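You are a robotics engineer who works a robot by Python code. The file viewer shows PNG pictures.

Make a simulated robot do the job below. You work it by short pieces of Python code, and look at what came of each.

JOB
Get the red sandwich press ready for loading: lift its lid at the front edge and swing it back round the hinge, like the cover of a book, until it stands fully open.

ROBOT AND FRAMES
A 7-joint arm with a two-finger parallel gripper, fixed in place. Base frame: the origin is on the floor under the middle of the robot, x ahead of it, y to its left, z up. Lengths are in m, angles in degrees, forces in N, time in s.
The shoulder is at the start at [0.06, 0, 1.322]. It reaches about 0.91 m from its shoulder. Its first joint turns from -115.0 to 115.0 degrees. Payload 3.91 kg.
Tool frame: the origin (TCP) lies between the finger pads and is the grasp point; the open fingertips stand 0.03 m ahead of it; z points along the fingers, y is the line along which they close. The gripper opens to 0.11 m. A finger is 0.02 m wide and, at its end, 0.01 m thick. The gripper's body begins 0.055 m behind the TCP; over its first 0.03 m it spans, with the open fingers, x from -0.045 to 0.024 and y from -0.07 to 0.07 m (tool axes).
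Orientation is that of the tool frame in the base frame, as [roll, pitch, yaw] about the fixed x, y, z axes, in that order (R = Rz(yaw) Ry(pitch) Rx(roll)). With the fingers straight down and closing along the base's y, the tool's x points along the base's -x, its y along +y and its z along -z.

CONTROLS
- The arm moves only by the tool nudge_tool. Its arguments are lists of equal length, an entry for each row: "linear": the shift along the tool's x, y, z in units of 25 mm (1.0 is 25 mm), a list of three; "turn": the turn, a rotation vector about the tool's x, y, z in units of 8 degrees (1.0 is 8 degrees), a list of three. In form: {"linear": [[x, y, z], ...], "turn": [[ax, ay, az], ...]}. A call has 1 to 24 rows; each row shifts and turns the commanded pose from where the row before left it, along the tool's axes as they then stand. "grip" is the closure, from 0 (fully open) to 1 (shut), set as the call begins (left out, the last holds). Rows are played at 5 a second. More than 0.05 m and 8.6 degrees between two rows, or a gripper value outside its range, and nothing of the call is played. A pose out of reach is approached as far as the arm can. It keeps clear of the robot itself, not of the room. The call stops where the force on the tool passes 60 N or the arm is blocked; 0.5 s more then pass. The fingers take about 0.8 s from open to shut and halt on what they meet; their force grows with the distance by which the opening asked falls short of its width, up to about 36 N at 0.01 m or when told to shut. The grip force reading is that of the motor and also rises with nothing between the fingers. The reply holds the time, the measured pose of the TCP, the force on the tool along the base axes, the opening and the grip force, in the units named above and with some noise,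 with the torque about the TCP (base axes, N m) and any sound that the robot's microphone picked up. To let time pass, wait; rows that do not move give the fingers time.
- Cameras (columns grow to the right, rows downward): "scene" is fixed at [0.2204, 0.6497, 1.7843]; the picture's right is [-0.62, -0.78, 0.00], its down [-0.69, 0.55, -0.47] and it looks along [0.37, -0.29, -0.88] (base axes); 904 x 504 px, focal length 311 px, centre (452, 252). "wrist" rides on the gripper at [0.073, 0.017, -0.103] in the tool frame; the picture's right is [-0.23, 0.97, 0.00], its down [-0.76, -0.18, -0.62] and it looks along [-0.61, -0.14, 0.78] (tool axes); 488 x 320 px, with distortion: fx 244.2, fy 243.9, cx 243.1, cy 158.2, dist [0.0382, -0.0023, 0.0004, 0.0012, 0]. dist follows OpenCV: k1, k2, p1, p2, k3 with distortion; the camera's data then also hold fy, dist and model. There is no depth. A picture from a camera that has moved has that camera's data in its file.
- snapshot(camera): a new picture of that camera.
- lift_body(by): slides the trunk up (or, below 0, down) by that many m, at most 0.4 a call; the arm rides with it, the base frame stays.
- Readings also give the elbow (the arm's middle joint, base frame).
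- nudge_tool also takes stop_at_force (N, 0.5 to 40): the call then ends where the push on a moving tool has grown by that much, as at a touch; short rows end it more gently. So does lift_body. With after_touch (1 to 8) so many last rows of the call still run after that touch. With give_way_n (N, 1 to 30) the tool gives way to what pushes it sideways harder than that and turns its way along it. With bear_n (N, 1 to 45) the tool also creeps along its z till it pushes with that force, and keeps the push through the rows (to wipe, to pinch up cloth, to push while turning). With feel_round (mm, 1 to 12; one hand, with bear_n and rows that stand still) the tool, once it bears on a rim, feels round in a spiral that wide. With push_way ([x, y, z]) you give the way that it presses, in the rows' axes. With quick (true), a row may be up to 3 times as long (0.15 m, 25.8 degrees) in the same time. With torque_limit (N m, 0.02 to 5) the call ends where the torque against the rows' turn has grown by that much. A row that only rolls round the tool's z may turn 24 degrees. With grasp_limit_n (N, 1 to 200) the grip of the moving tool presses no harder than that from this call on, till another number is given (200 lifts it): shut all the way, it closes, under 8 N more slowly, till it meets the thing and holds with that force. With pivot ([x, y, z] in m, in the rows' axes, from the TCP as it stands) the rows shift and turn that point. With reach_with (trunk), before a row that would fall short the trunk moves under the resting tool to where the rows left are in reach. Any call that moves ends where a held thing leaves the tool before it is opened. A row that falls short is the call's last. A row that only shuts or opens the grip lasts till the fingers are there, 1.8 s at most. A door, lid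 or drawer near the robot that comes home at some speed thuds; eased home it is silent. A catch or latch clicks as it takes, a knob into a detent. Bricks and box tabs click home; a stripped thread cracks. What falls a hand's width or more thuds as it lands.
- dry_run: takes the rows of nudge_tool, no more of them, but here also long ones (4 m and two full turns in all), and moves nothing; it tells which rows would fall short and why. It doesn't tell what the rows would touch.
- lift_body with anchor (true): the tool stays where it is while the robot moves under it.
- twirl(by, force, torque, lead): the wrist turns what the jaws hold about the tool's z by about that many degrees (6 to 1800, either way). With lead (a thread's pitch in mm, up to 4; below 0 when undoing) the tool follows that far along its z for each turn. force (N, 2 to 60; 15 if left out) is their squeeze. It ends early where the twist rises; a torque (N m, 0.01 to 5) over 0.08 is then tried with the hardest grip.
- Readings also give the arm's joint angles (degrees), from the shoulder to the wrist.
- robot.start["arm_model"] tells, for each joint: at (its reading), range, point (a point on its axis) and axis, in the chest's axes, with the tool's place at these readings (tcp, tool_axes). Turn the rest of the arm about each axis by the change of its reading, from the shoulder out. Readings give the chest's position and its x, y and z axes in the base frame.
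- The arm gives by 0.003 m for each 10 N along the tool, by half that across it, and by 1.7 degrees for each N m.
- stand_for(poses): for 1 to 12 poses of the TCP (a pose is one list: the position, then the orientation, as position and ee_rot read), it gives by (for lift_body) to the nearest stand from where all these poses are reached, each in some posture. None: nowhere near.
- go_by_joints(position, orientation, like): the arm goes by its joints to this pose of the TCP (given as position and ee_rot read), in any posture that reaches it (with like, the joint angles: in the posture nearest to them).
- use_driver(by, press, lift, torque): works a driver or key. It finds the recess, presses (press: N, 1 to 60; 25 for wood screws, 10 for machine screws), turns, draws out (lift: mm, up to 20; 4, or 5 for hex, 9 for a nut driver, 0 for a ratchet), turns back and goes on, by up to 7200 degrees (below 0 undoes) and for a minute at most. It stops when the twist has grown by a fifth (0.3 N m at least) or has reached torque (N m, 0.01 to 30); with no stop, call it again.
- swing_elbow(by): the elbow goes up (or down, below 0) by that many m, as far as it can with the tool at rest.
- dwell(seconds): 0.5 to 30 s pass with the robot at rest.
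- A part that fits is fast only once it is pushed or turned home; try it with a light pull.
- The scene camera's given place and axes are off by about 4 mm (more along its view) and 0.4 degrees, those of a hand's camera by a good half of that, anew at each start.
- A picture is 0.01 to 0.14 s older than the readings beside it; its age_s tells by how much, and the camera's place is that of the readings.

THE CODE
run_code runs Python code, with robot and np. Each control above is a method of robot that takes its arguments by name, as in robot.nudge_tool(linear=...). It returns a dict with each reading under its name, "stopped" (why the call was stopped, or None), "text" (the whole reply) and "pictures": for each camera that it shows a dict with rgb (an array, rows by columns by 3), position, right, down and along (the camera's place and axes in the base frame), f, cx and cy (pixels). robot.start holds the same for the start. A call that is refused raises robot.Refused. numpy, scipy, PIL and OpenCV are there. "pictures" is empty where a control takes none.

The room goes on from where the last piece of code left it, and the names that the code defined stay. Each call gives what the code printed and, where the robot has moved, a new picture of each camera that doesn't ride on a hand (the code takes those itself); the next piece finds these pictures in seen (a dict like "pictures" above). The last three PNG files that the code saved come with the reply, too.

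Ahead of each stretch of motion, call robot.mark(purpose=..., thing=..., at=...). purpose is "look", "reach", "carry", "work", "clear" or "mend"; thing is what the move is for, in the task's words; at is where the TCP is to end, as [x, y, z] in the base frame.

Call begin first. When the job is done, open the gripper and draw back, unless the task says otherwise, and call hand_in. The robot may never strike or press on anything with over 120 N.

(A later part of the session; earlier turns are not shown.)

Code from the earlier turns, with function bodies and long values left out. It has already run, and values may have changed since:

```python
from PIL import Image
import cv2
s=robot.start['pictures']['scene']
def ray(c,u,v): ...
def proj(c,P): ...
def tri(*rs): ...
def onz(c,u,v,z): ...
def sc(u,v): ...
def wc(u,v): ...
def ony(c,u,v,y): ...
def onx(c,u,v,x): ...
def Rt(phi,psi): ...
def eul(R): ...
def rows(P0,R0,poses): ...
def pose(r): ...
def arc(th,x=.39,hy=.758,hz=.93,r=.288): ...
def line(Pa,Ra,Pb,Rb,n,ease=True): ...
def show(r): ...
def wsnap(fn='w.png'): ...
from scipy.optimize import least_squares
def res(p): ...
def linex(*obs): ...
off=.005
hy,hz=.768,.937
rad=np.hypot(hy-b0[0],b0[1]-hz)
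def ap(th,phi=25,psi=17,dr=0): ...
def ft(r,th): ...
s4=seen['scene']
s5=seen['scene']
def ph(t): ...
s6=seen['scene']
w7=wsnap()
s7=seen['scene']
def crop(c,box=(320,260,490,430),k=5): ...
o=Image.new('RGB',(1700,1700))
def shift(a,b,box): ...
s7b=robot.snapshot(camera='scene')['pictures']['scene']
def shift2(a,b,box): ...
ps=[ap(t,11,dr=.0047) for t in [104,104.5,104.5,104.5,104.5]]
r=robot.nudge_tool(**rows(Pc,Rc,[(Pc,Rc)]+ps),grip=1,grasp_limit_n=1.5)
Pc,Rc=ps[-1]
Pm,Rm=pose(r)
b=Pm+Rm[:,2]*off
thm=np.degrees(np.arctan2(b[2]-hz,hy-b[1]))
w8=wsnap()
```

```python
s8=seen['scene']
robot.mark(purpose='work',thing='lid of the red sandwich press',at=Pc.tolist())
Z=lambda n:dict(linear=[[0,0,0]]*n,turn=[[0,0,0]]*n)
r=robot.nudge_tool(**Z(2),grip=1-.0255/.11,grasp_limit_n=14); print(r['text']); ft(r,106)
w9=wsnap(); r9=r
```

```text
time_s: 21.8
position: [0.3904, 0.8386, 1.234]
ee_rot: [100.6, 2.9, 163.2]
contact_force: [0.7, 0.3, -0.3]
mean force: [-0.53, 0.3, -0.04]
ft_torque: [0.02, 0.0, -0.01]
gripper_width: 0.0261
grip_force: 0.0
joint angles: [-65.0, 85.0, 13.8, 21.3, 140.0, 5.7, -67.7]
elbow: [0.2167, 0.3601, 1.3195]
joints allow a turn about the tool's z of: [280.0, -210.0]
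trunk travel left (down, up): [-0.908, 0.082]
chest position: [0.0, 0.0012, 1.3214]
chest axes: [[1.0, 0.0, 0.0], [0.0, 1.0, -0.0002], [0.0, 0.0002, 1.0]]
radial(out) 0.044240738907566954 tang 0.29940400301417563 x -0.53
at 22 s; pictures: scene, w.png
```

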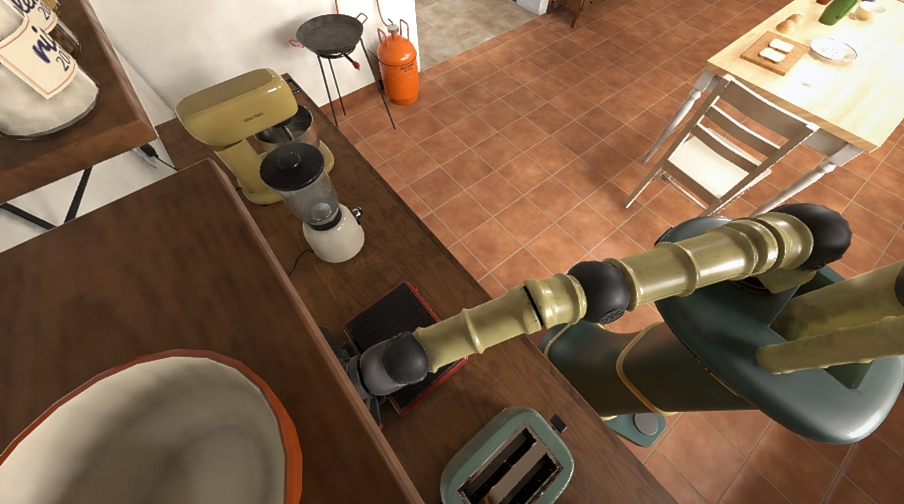

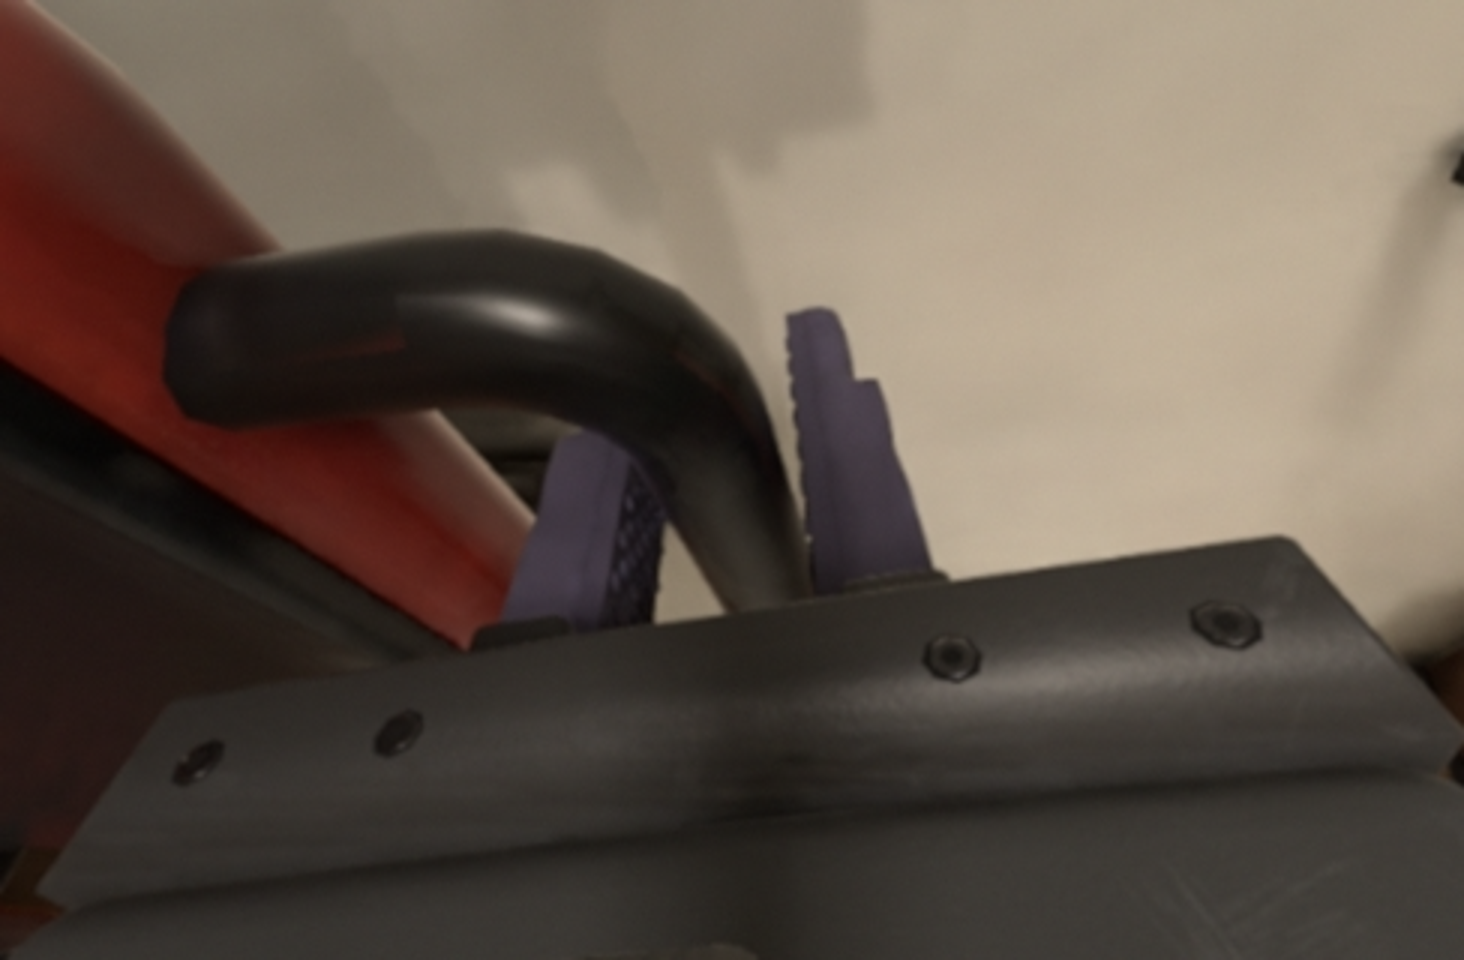

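```python
s9=seen['scene']
import time; time.sleep(1.0)
w10=robot.snapshot(camera='wrist')['pictures']['wrist']; s10=robot.snapshot(camera='scene')['pictures']['scene']
print('cam',w7['position'],w8['position'],w9['position'],w10['position'])
def shiftw(a,b,box,m=12):
    x0,y0,x1,y1=box
    up=lambda M:cv2.resize(M.astype(np.float32),None,fx=8,fy=8,interpolation=cv2.INTER_CUBIC)
    mm=cv2.matchTemplate(up(b['rgb'][y0-m:y1+m,x0-m:x1+m]),up(a['rgb'][y0:y1,x0:x1]),cv2.TM_CCOEFF_NORMED)
    _,v,_,l=cv2.minMaxLoc(mm);return np.array(l)/8-m,round(v,3)
for n,a,b in [('7-8',w7,w8),('8-9',w8,w9),('9-10',w9,w10)]:
    print(n,'root',shiftw(a,b,(40,85,90,155)),'bend',shiftw(a,b,(120,70,235,115)))
t=np.radians(104); tv=np.array([0,np.sin(t),np.cos(t)])
for n,P in [('root',arc(106,.347,hy,hz,.245)),('bend',arc(105,.352,hy,hz,.293))]:
    print(n,proj(w8,P),'px per mm',proj(w8,P+tv*.001)-proj(w8,P),'by cam motion',proj(w9,P)-proj(w8,P))
for n,a,b in [('7-8',s7,s8),('8-9',s8,s9),('9-10',s9,s10),('6-10',s6,s10)]:
    print(n,[shift2(a,b,bx)[:2] for bx in [(398,277,414,289),(341,318,354,334),(398,408,410,418)]])
o=Image.new('RGB',(1700,1700))
for i,c in enumerate([s6,s7,s8,s10]): o.paste(crop(c,(305,260,475,430)),(850*(i%2),850*(i//2)))
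o.save('a.png')
```

```text
cam [0.2919 0.7609 1.2667] [0.293  0.7661 1.2653] [0.2925 0.7659 1.2655] [0.2925 0.7659 1.2655]
7-8 root (array([-1.125,  1.125]), 0.994) bend (array([0.125, 0.   ]), 0.999)
8-9 root (array([ 3.875, -4.75 ]), 0.983) bend (array([ 0.375, -5.25 ]), 0.995)
9-10 root (array([0., 0.]), 0.998) bend (array([0., 0.]), 1.0)
root [76.6021 94.0906] px per mm [ 0.6379 -1.567 ] by cam motion [1.0221 0.9816]
bend [190.4459  79.8645] px per mm [ 0.0055 -1.526 ] by cam motion [0.2906 1.0207]
7-8 [array([ 0.0121, -0.018 ]), array([-0.0124, -0.0104]), array([-0.0384, -0.0037])]
8-9 [array([-0.0089, -0.0233]), array([-0.0174, -0.0008]), array([0.0045, 0.0126])]
9-10 [array([0.0069, 0.0273]), array([0.0059, 0.0001]), array([0.0168, 0.0214])]
6-10 [array([-1.0097,  0.2223]), array([-1.1645,  0.6971]), array([0.2172, 0.3031])]
at 22 s; pictures: a.png
```

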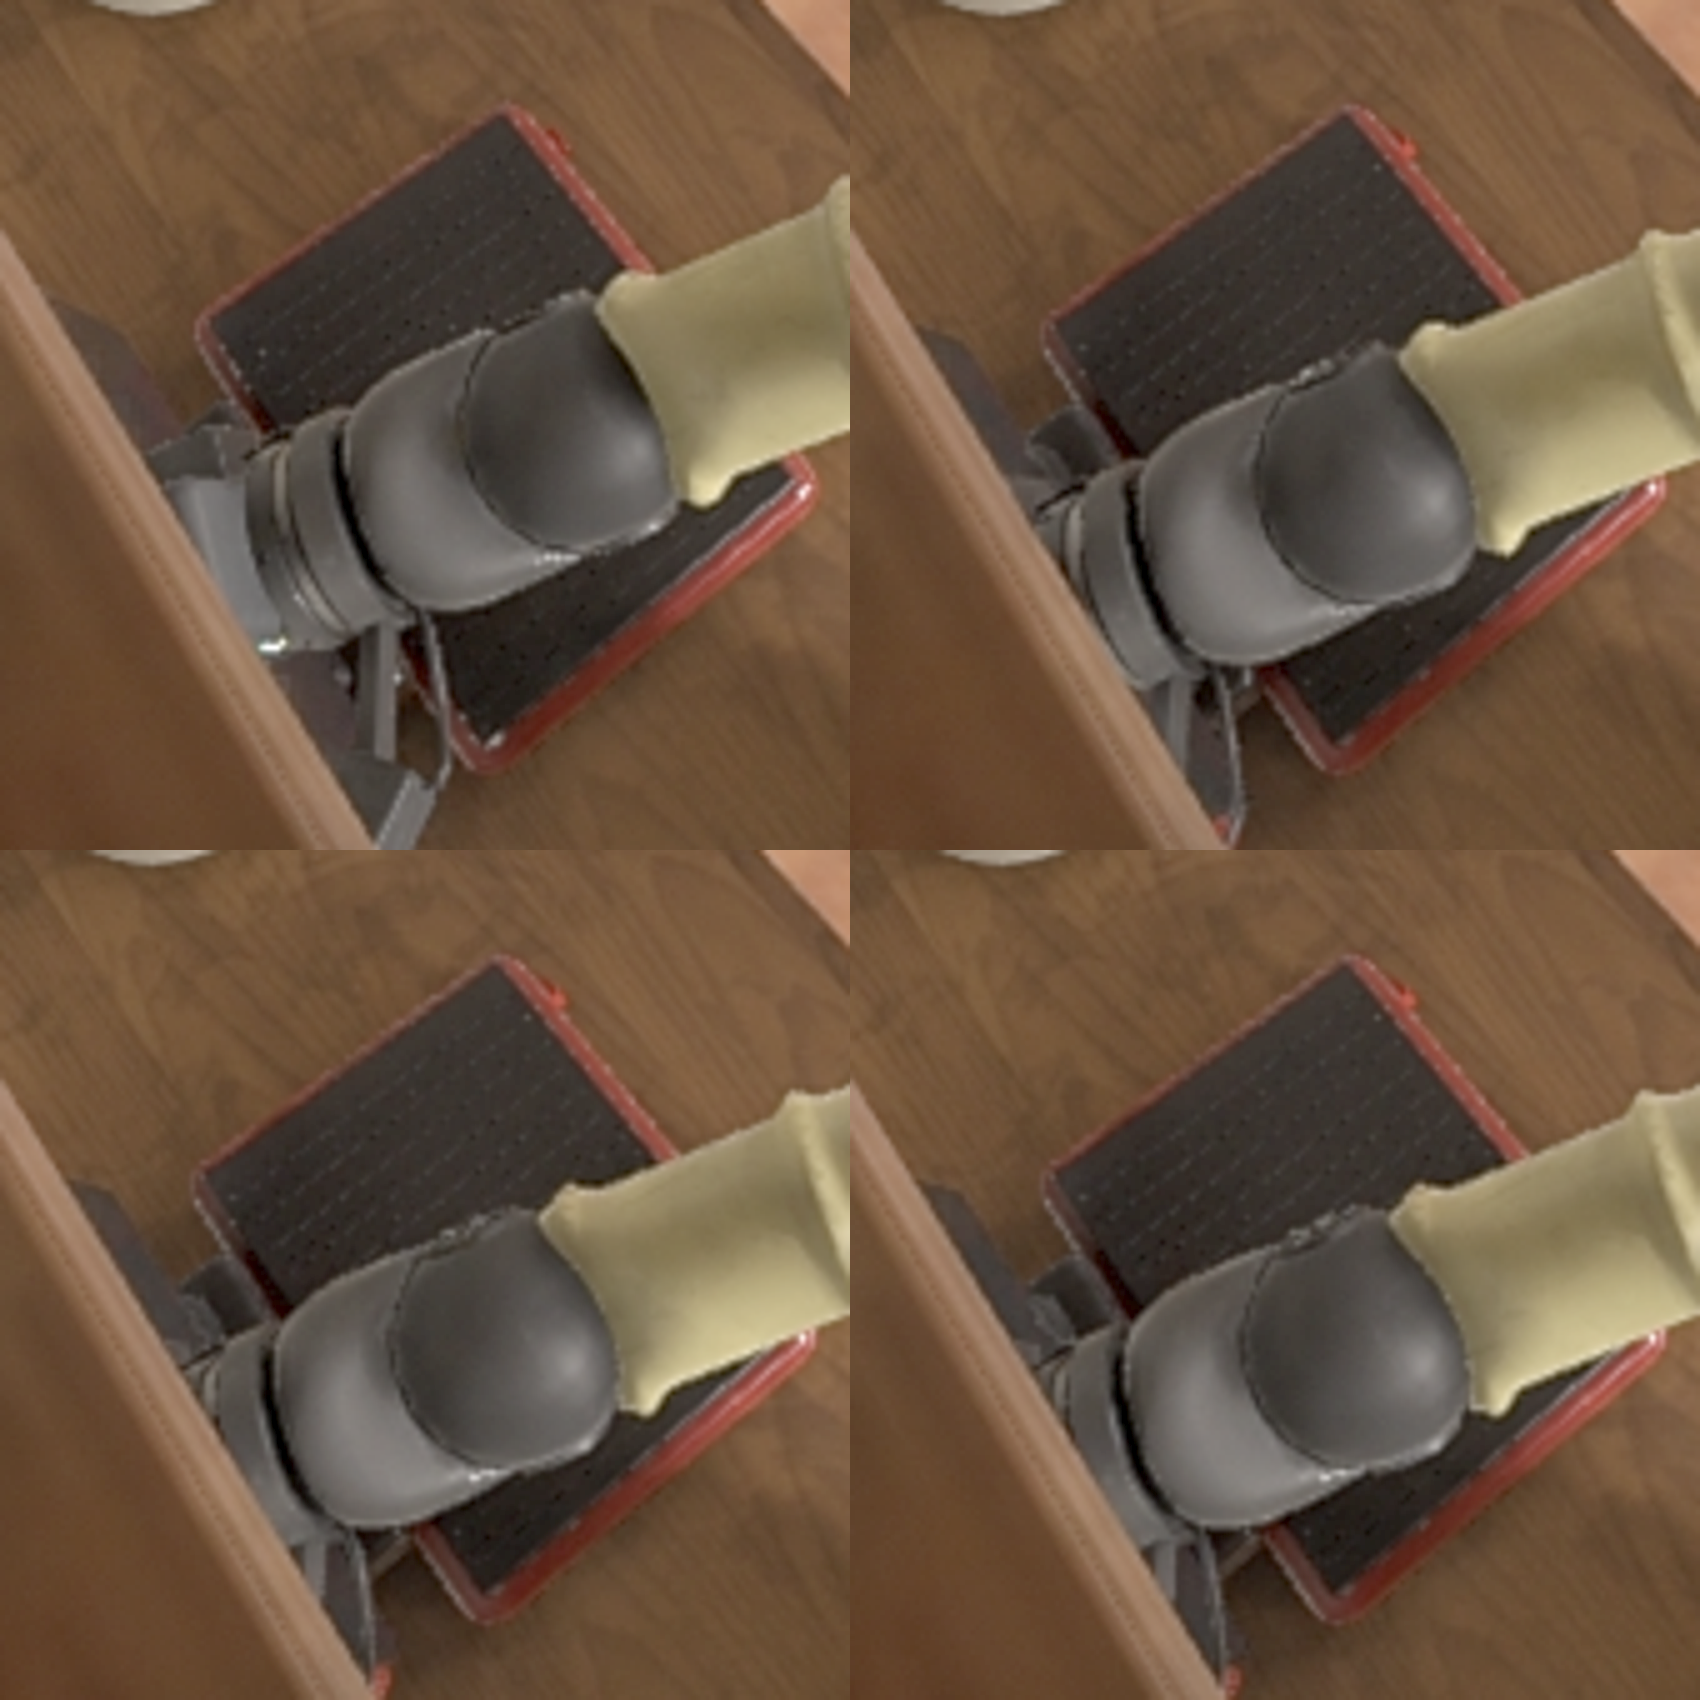

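```python
P1=Pc-Rc[:,2]*.075; P2=Pc-Rc[:,2]*.30
robot.mark(purpose='clear',thing='lid of the red sandwich press',at=P2.tolist())
ps=[(Pc-Rc[:,2]*d,Rc) for d in [.002,.008,.019,.035,.055,.075]]
r=robot.nudge_tool(**rows(Pc,Rc,ps),grip=1-.04/.11); show(r); Pc=P1
w11=robot.snapshot(camera='wrist')['pictures']['wrist']
if not r['stopped']:
    r=robot.nudge_tool(**rows(Pc,Rc,line(Pc,Rc,P2,Rc,8)),grip=0); print(r['text']); Pc=P2
w12=wsnap()
```

```text
{'stopped': None, 'time_s': 23.7, 'position': [0.3696, 0.7683, 1.2489], 'ee_rot': [100.4, 2.8, 163.3], 'contact_force': [-0.4, -0.5, -0.1], 'ft_torque': [0.02, 0.01, 0.01], 'gripper_width': 0.0399, 'grip_force': 0.0, 'joint angles': [-85.5, 70.4, -41.1, 66.8, 164.4, 36.3, -42.8], 'elbow': [0.114, 0.3701, 1.4248]}
time_s: 25.3
position: [0.3693, 0.7657, 1.2475]
ee_rot: [100.4, 2.9, 163.2]
contact_force: [0.0, 0.8, -0.3]
ft_torque: [-0.03, 0.01, 0.01]
gripper_width: 0.1094
grip_force: 0.1
joint angles: [-85.5, 70.4, -41.0, 66.8, 164.4, 36.4, -42.9]
elbow: [0.114, 0.3701, 1.4248]
out of reach, approached as far as the arm can: row 1 (row 1: joint 5 at its end (1 is at the shoulder); short by 0.013 m and 0.0 degrees)
joints allow a turn about the tool's z of: [220.0, -150.0]
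trunk travel left (down, up): [-0.908, 0.082]
chest position: [0.0001, 0.0011, 1.3211]
chest axes: [[1.0, 0.0, -0.0001], [0.0, 1.0, -0.0002], [0.0001, 0.0002, 1.0]]
at 25 s; pictures: scene, w.png
```

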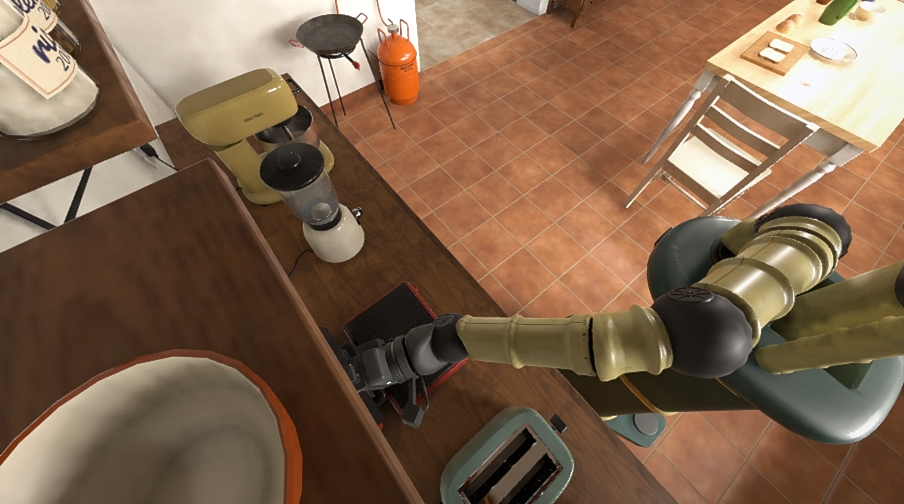

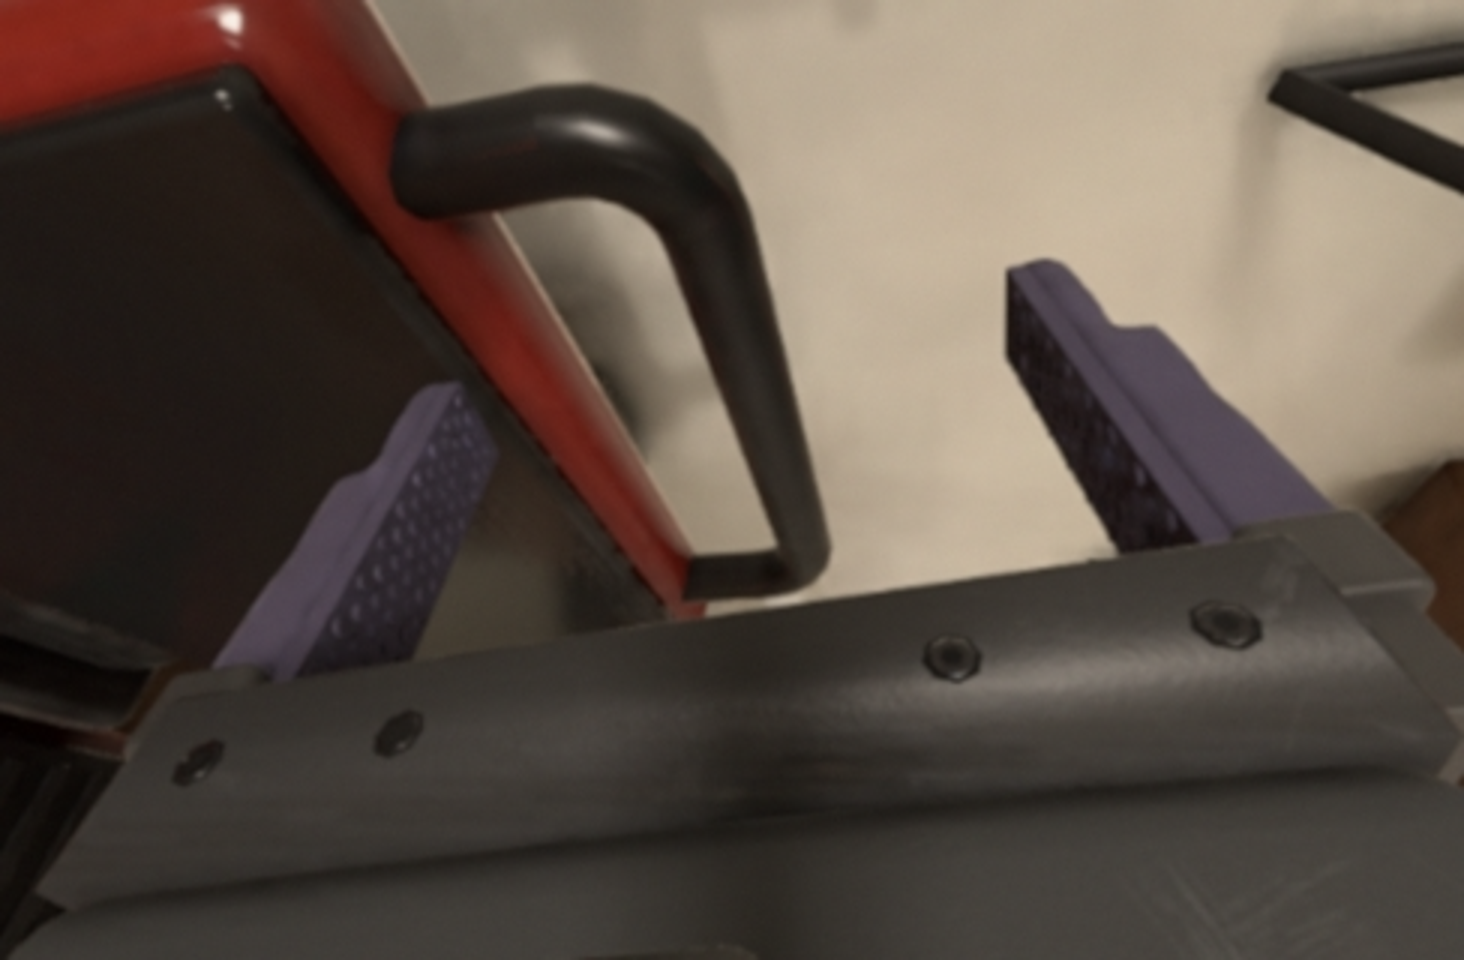

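```python
Pc,Rc=pose(r)
for dx,dz,phi,psi in [(0,.03,11,17),(0,.03,11,30),(0,.03,11,45),(0,.03,11,0),(-.06,.04,11,0),(-.06,.04,11,35),(-.06,.04,35,17),(0,.03,35,25),(.04,.03,25,17),(-.1,.03,11,17),(-.03,.04,25,35)]:
    P2=Pc+np.array([dx,-.22,dz])
    print(dx,dz,phi,psi,robot.dry_run(**rows(Pc,Rc,line(Pc,Rc,P2,Rt(phi,psi),8)))['text'][:170])
```

```text
0 0.03 11 17 every row is in reach
0 0.03 11 30 would fall short: row 1, 2, 3, 4, 5, 6, 7, 8 (row 1: joint 5 at its end (1 is at the shoulder); short by 0.007 m and 1.0 degrees; another posture of the arm reaches the l
0 0.03 11 45 would fall short: row 1, 2, 3, 4, 5, 6, 7, 8 (row 1: joint 5 at its end (1 is at the shoulder); short by 0.01 m and 1.0 degrees; another posture of the arm reaches the la
0 0.03 11 0 every row is in reach
-0.06 0.04 11 0 every row is in reach
-0.06 0.04 11 35 would fall short: row 1, 2, 3, 4, 5, 6, 7, 8 (row 1: joint 5 at its end (1 is at the shoulder); short by 0.009 m and 1.0 degrees; another posture of the arm reaches the l
-0.06 0.04 35 17 every row is in reach
0 0.03 35 25 every row is in reach
0.04 0.03 25 17 every row is in reach
-0.1 0.03 11 17 would fall short: row 1, 2, 3, 4, 5, 6, 8 (row 1: joint 5 at its end (1 is at the shoulder); short by 0.003 m and 0.0 degrees; another posture of the arm reaches the last
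-0.03 0.04 25 35 would fall short: row 5, 6, 7, 8 (row 5: the arm would meet the robot's body; short by 0.008 m and 1.0 degrees; another posture of the arm reaches the last pose; with rea
at 25 s; pictures: scene
```

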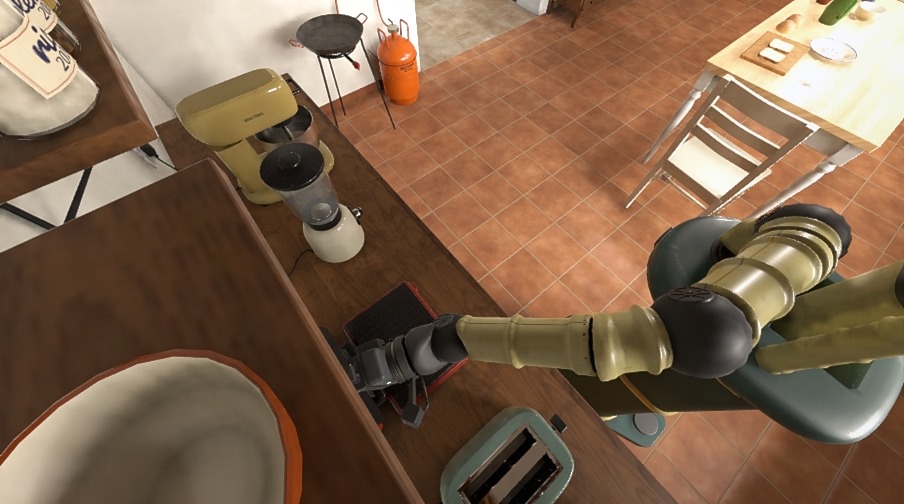

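```python
P2=Pc+np.array([0,-.22,.03]); R2=Rt(11,0)
robot.mark(purpose='clear',thing='lid of the red sandwich press',at=P2.tolist())
r=robot.nudge_tool(**rows(Pc,Rc,line(Pc,Rc,P2,R2,8))); print(r['text']); Pc,Rc=P2,R2
w13=robot.snapshot(camera='wrist')['pictures']['wrist']
I=cv2.resize(w13['rgb'],None,fx=3,fy=3,interpolation=cv2.INTER_CUBIC)
for t in [95,100,105,110]:
    p=(proj(w13,arc(t,.45,hy,hz,rad+.006))*3+1).astype(int); cv2.circle(I,tuple(map(int,p)),3,(0,255,0) if t==105 else (255,255,0),-1)
Image.fromarray(I).save('w.png')
s13=robot.snapshot(camera='scene')['pictures']['scene']; crop(s13,(305,260,485,440)).save('a.png')
```

```text
time_s: 27.3
position: [0.3674, 0.5467, 1.2804]
ee_rot: [101.4, 0.2, 179.9]
contact_force: [0.0, -0.3, -0.5]
ft_torque: [0.01, -0.01, -0.01]
gripper_width: 0.1094
grip_force: 0.1
joint angles: [-79.6, 52.3, -44.6, 110.9, 139.0, 81.3, -47.8]
elbow: [0.1465, 0.3152, 1.5395]
joints allow a turn about the tool's z of: [320.0, -160.0]
trunk travel left (down, up): [-0.908, 0.082]
chest position: [0.0001, 0.001, 1.3219]
chest axes: [[1.0, 0.0, -0.0002], [0.0, 1.0, -0.0001], [0.0002, 0.0001, 1.0]]
at 27 s; pictures: scene, w.png, a.png
```

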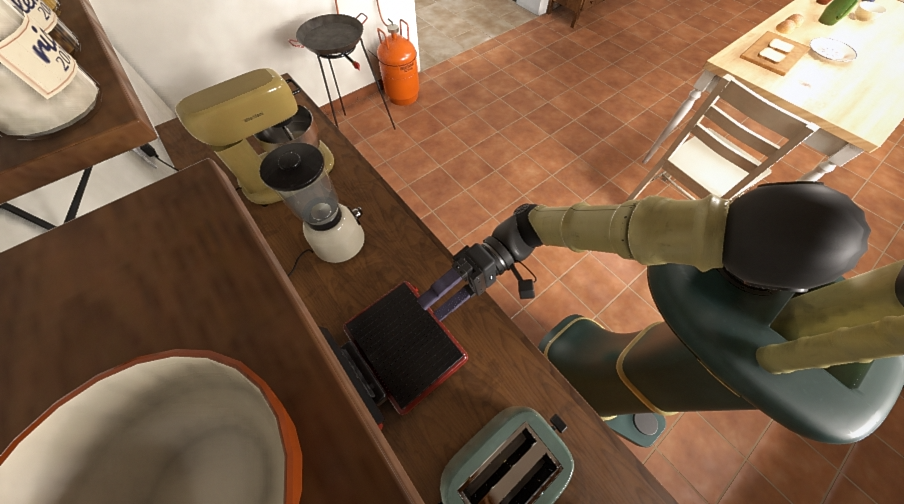

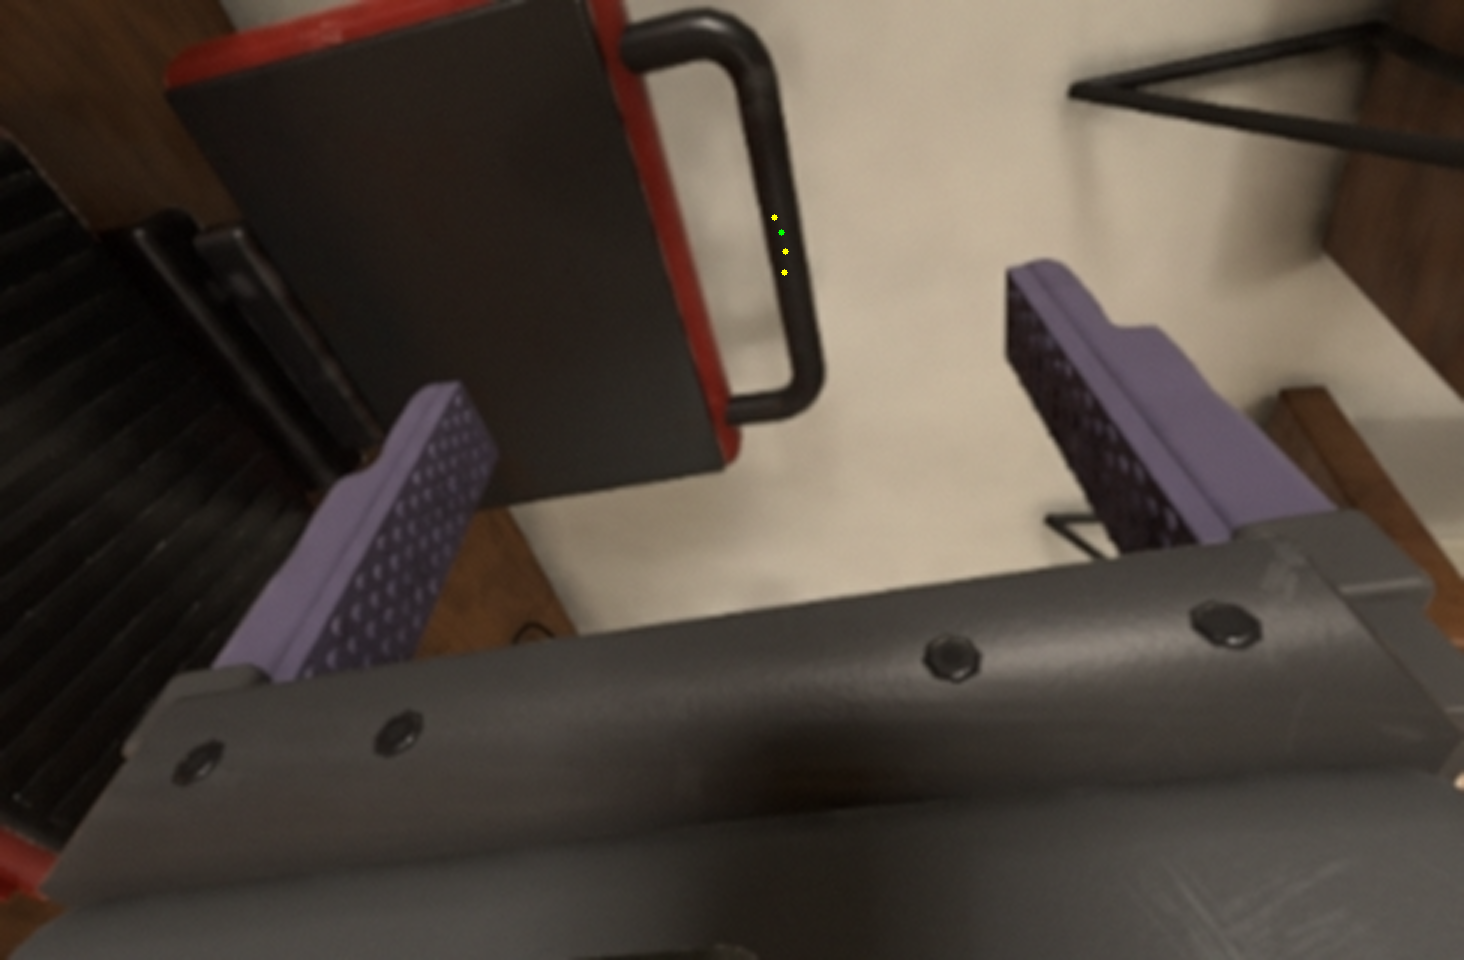

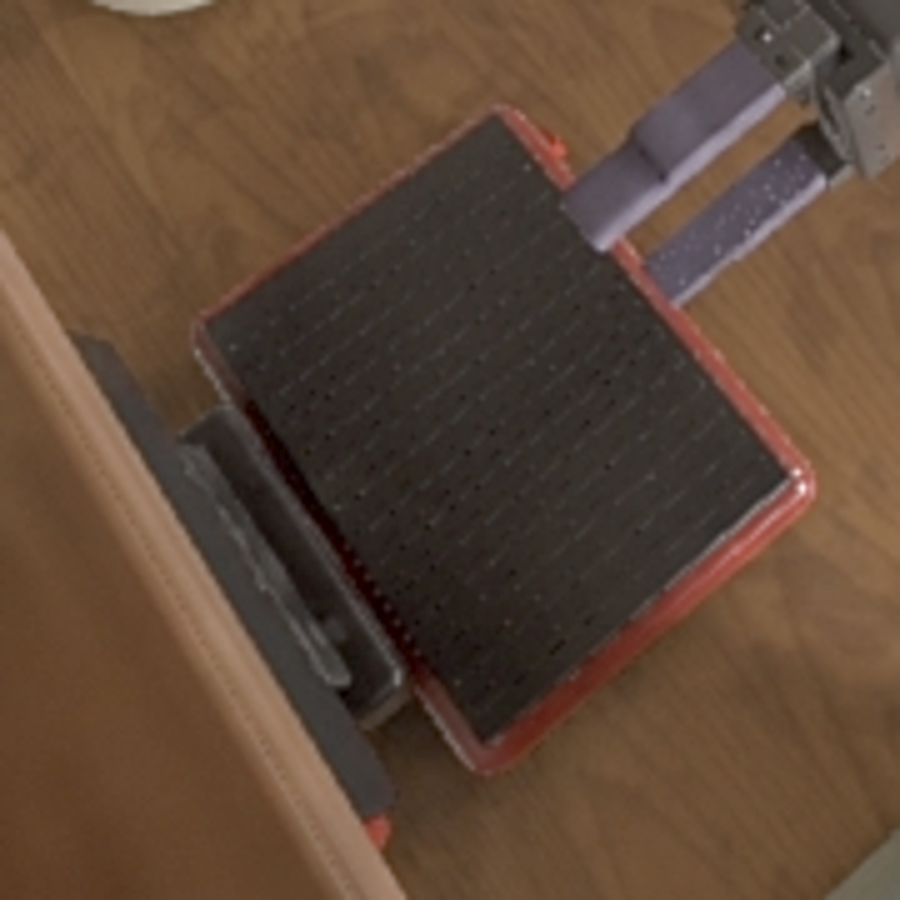

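```python
print('hand shift in scene at release',shift2(s8,s9,(375,345,425,385)),shift2(s8,s9,(352,352,375,392)))
print('hand shift 7-8 (5 mm)',shift2(s7,s8,(375,345,425,385)))
print('lid edge in scene 7-8',shift2(s7,s8,(368,410,388,432)),'8-9',shift2(s8,s9,(368,410,388,432)))
A=tri(ray(w12,415/3,165/3),ray(w13,630/3,45/3),ray(w9,195/3,350/3)); B=tri(ray(w12,692/3,578/3),ray(w13,730/3,410/3))
print(A,B)
a0=np.degrees(np.arctan2(.961-hz,hy-.520))
for P,_ in [A,B]: print(np.degrees(np.arctan2(P[2]-hz,hy-P[1]))-a0)
```

```text
hand shift in scene at release [0.1347 0.0328 0.9976] [ 0.1132 -0.0163  0.9952]
hand shift 7-8 (5 mm) [-2.589   2.8807  0.9556]
lid edge in scene 7-8 [-0.1424  0.2735  0.9908] 8-9 [0.0113 0.0793 1.0157]
(array([0.3419, 0.8171, 1.1839]), [np.float64(0.0003406489264140053), np.float64(0.001108895182205835), np.float64(0.0008597021512575986)]) (array([0.5541, 0.8274, 1.1811]), [np.float64(2.4539972899031675e-05), np.float64(2.4539972899207967e-05)])
95.72962555467122
98.15117415368591
at 27 s; pictures: none, as the robot has not moved
```

Request:
hand_in()

```text
Handed in.
```

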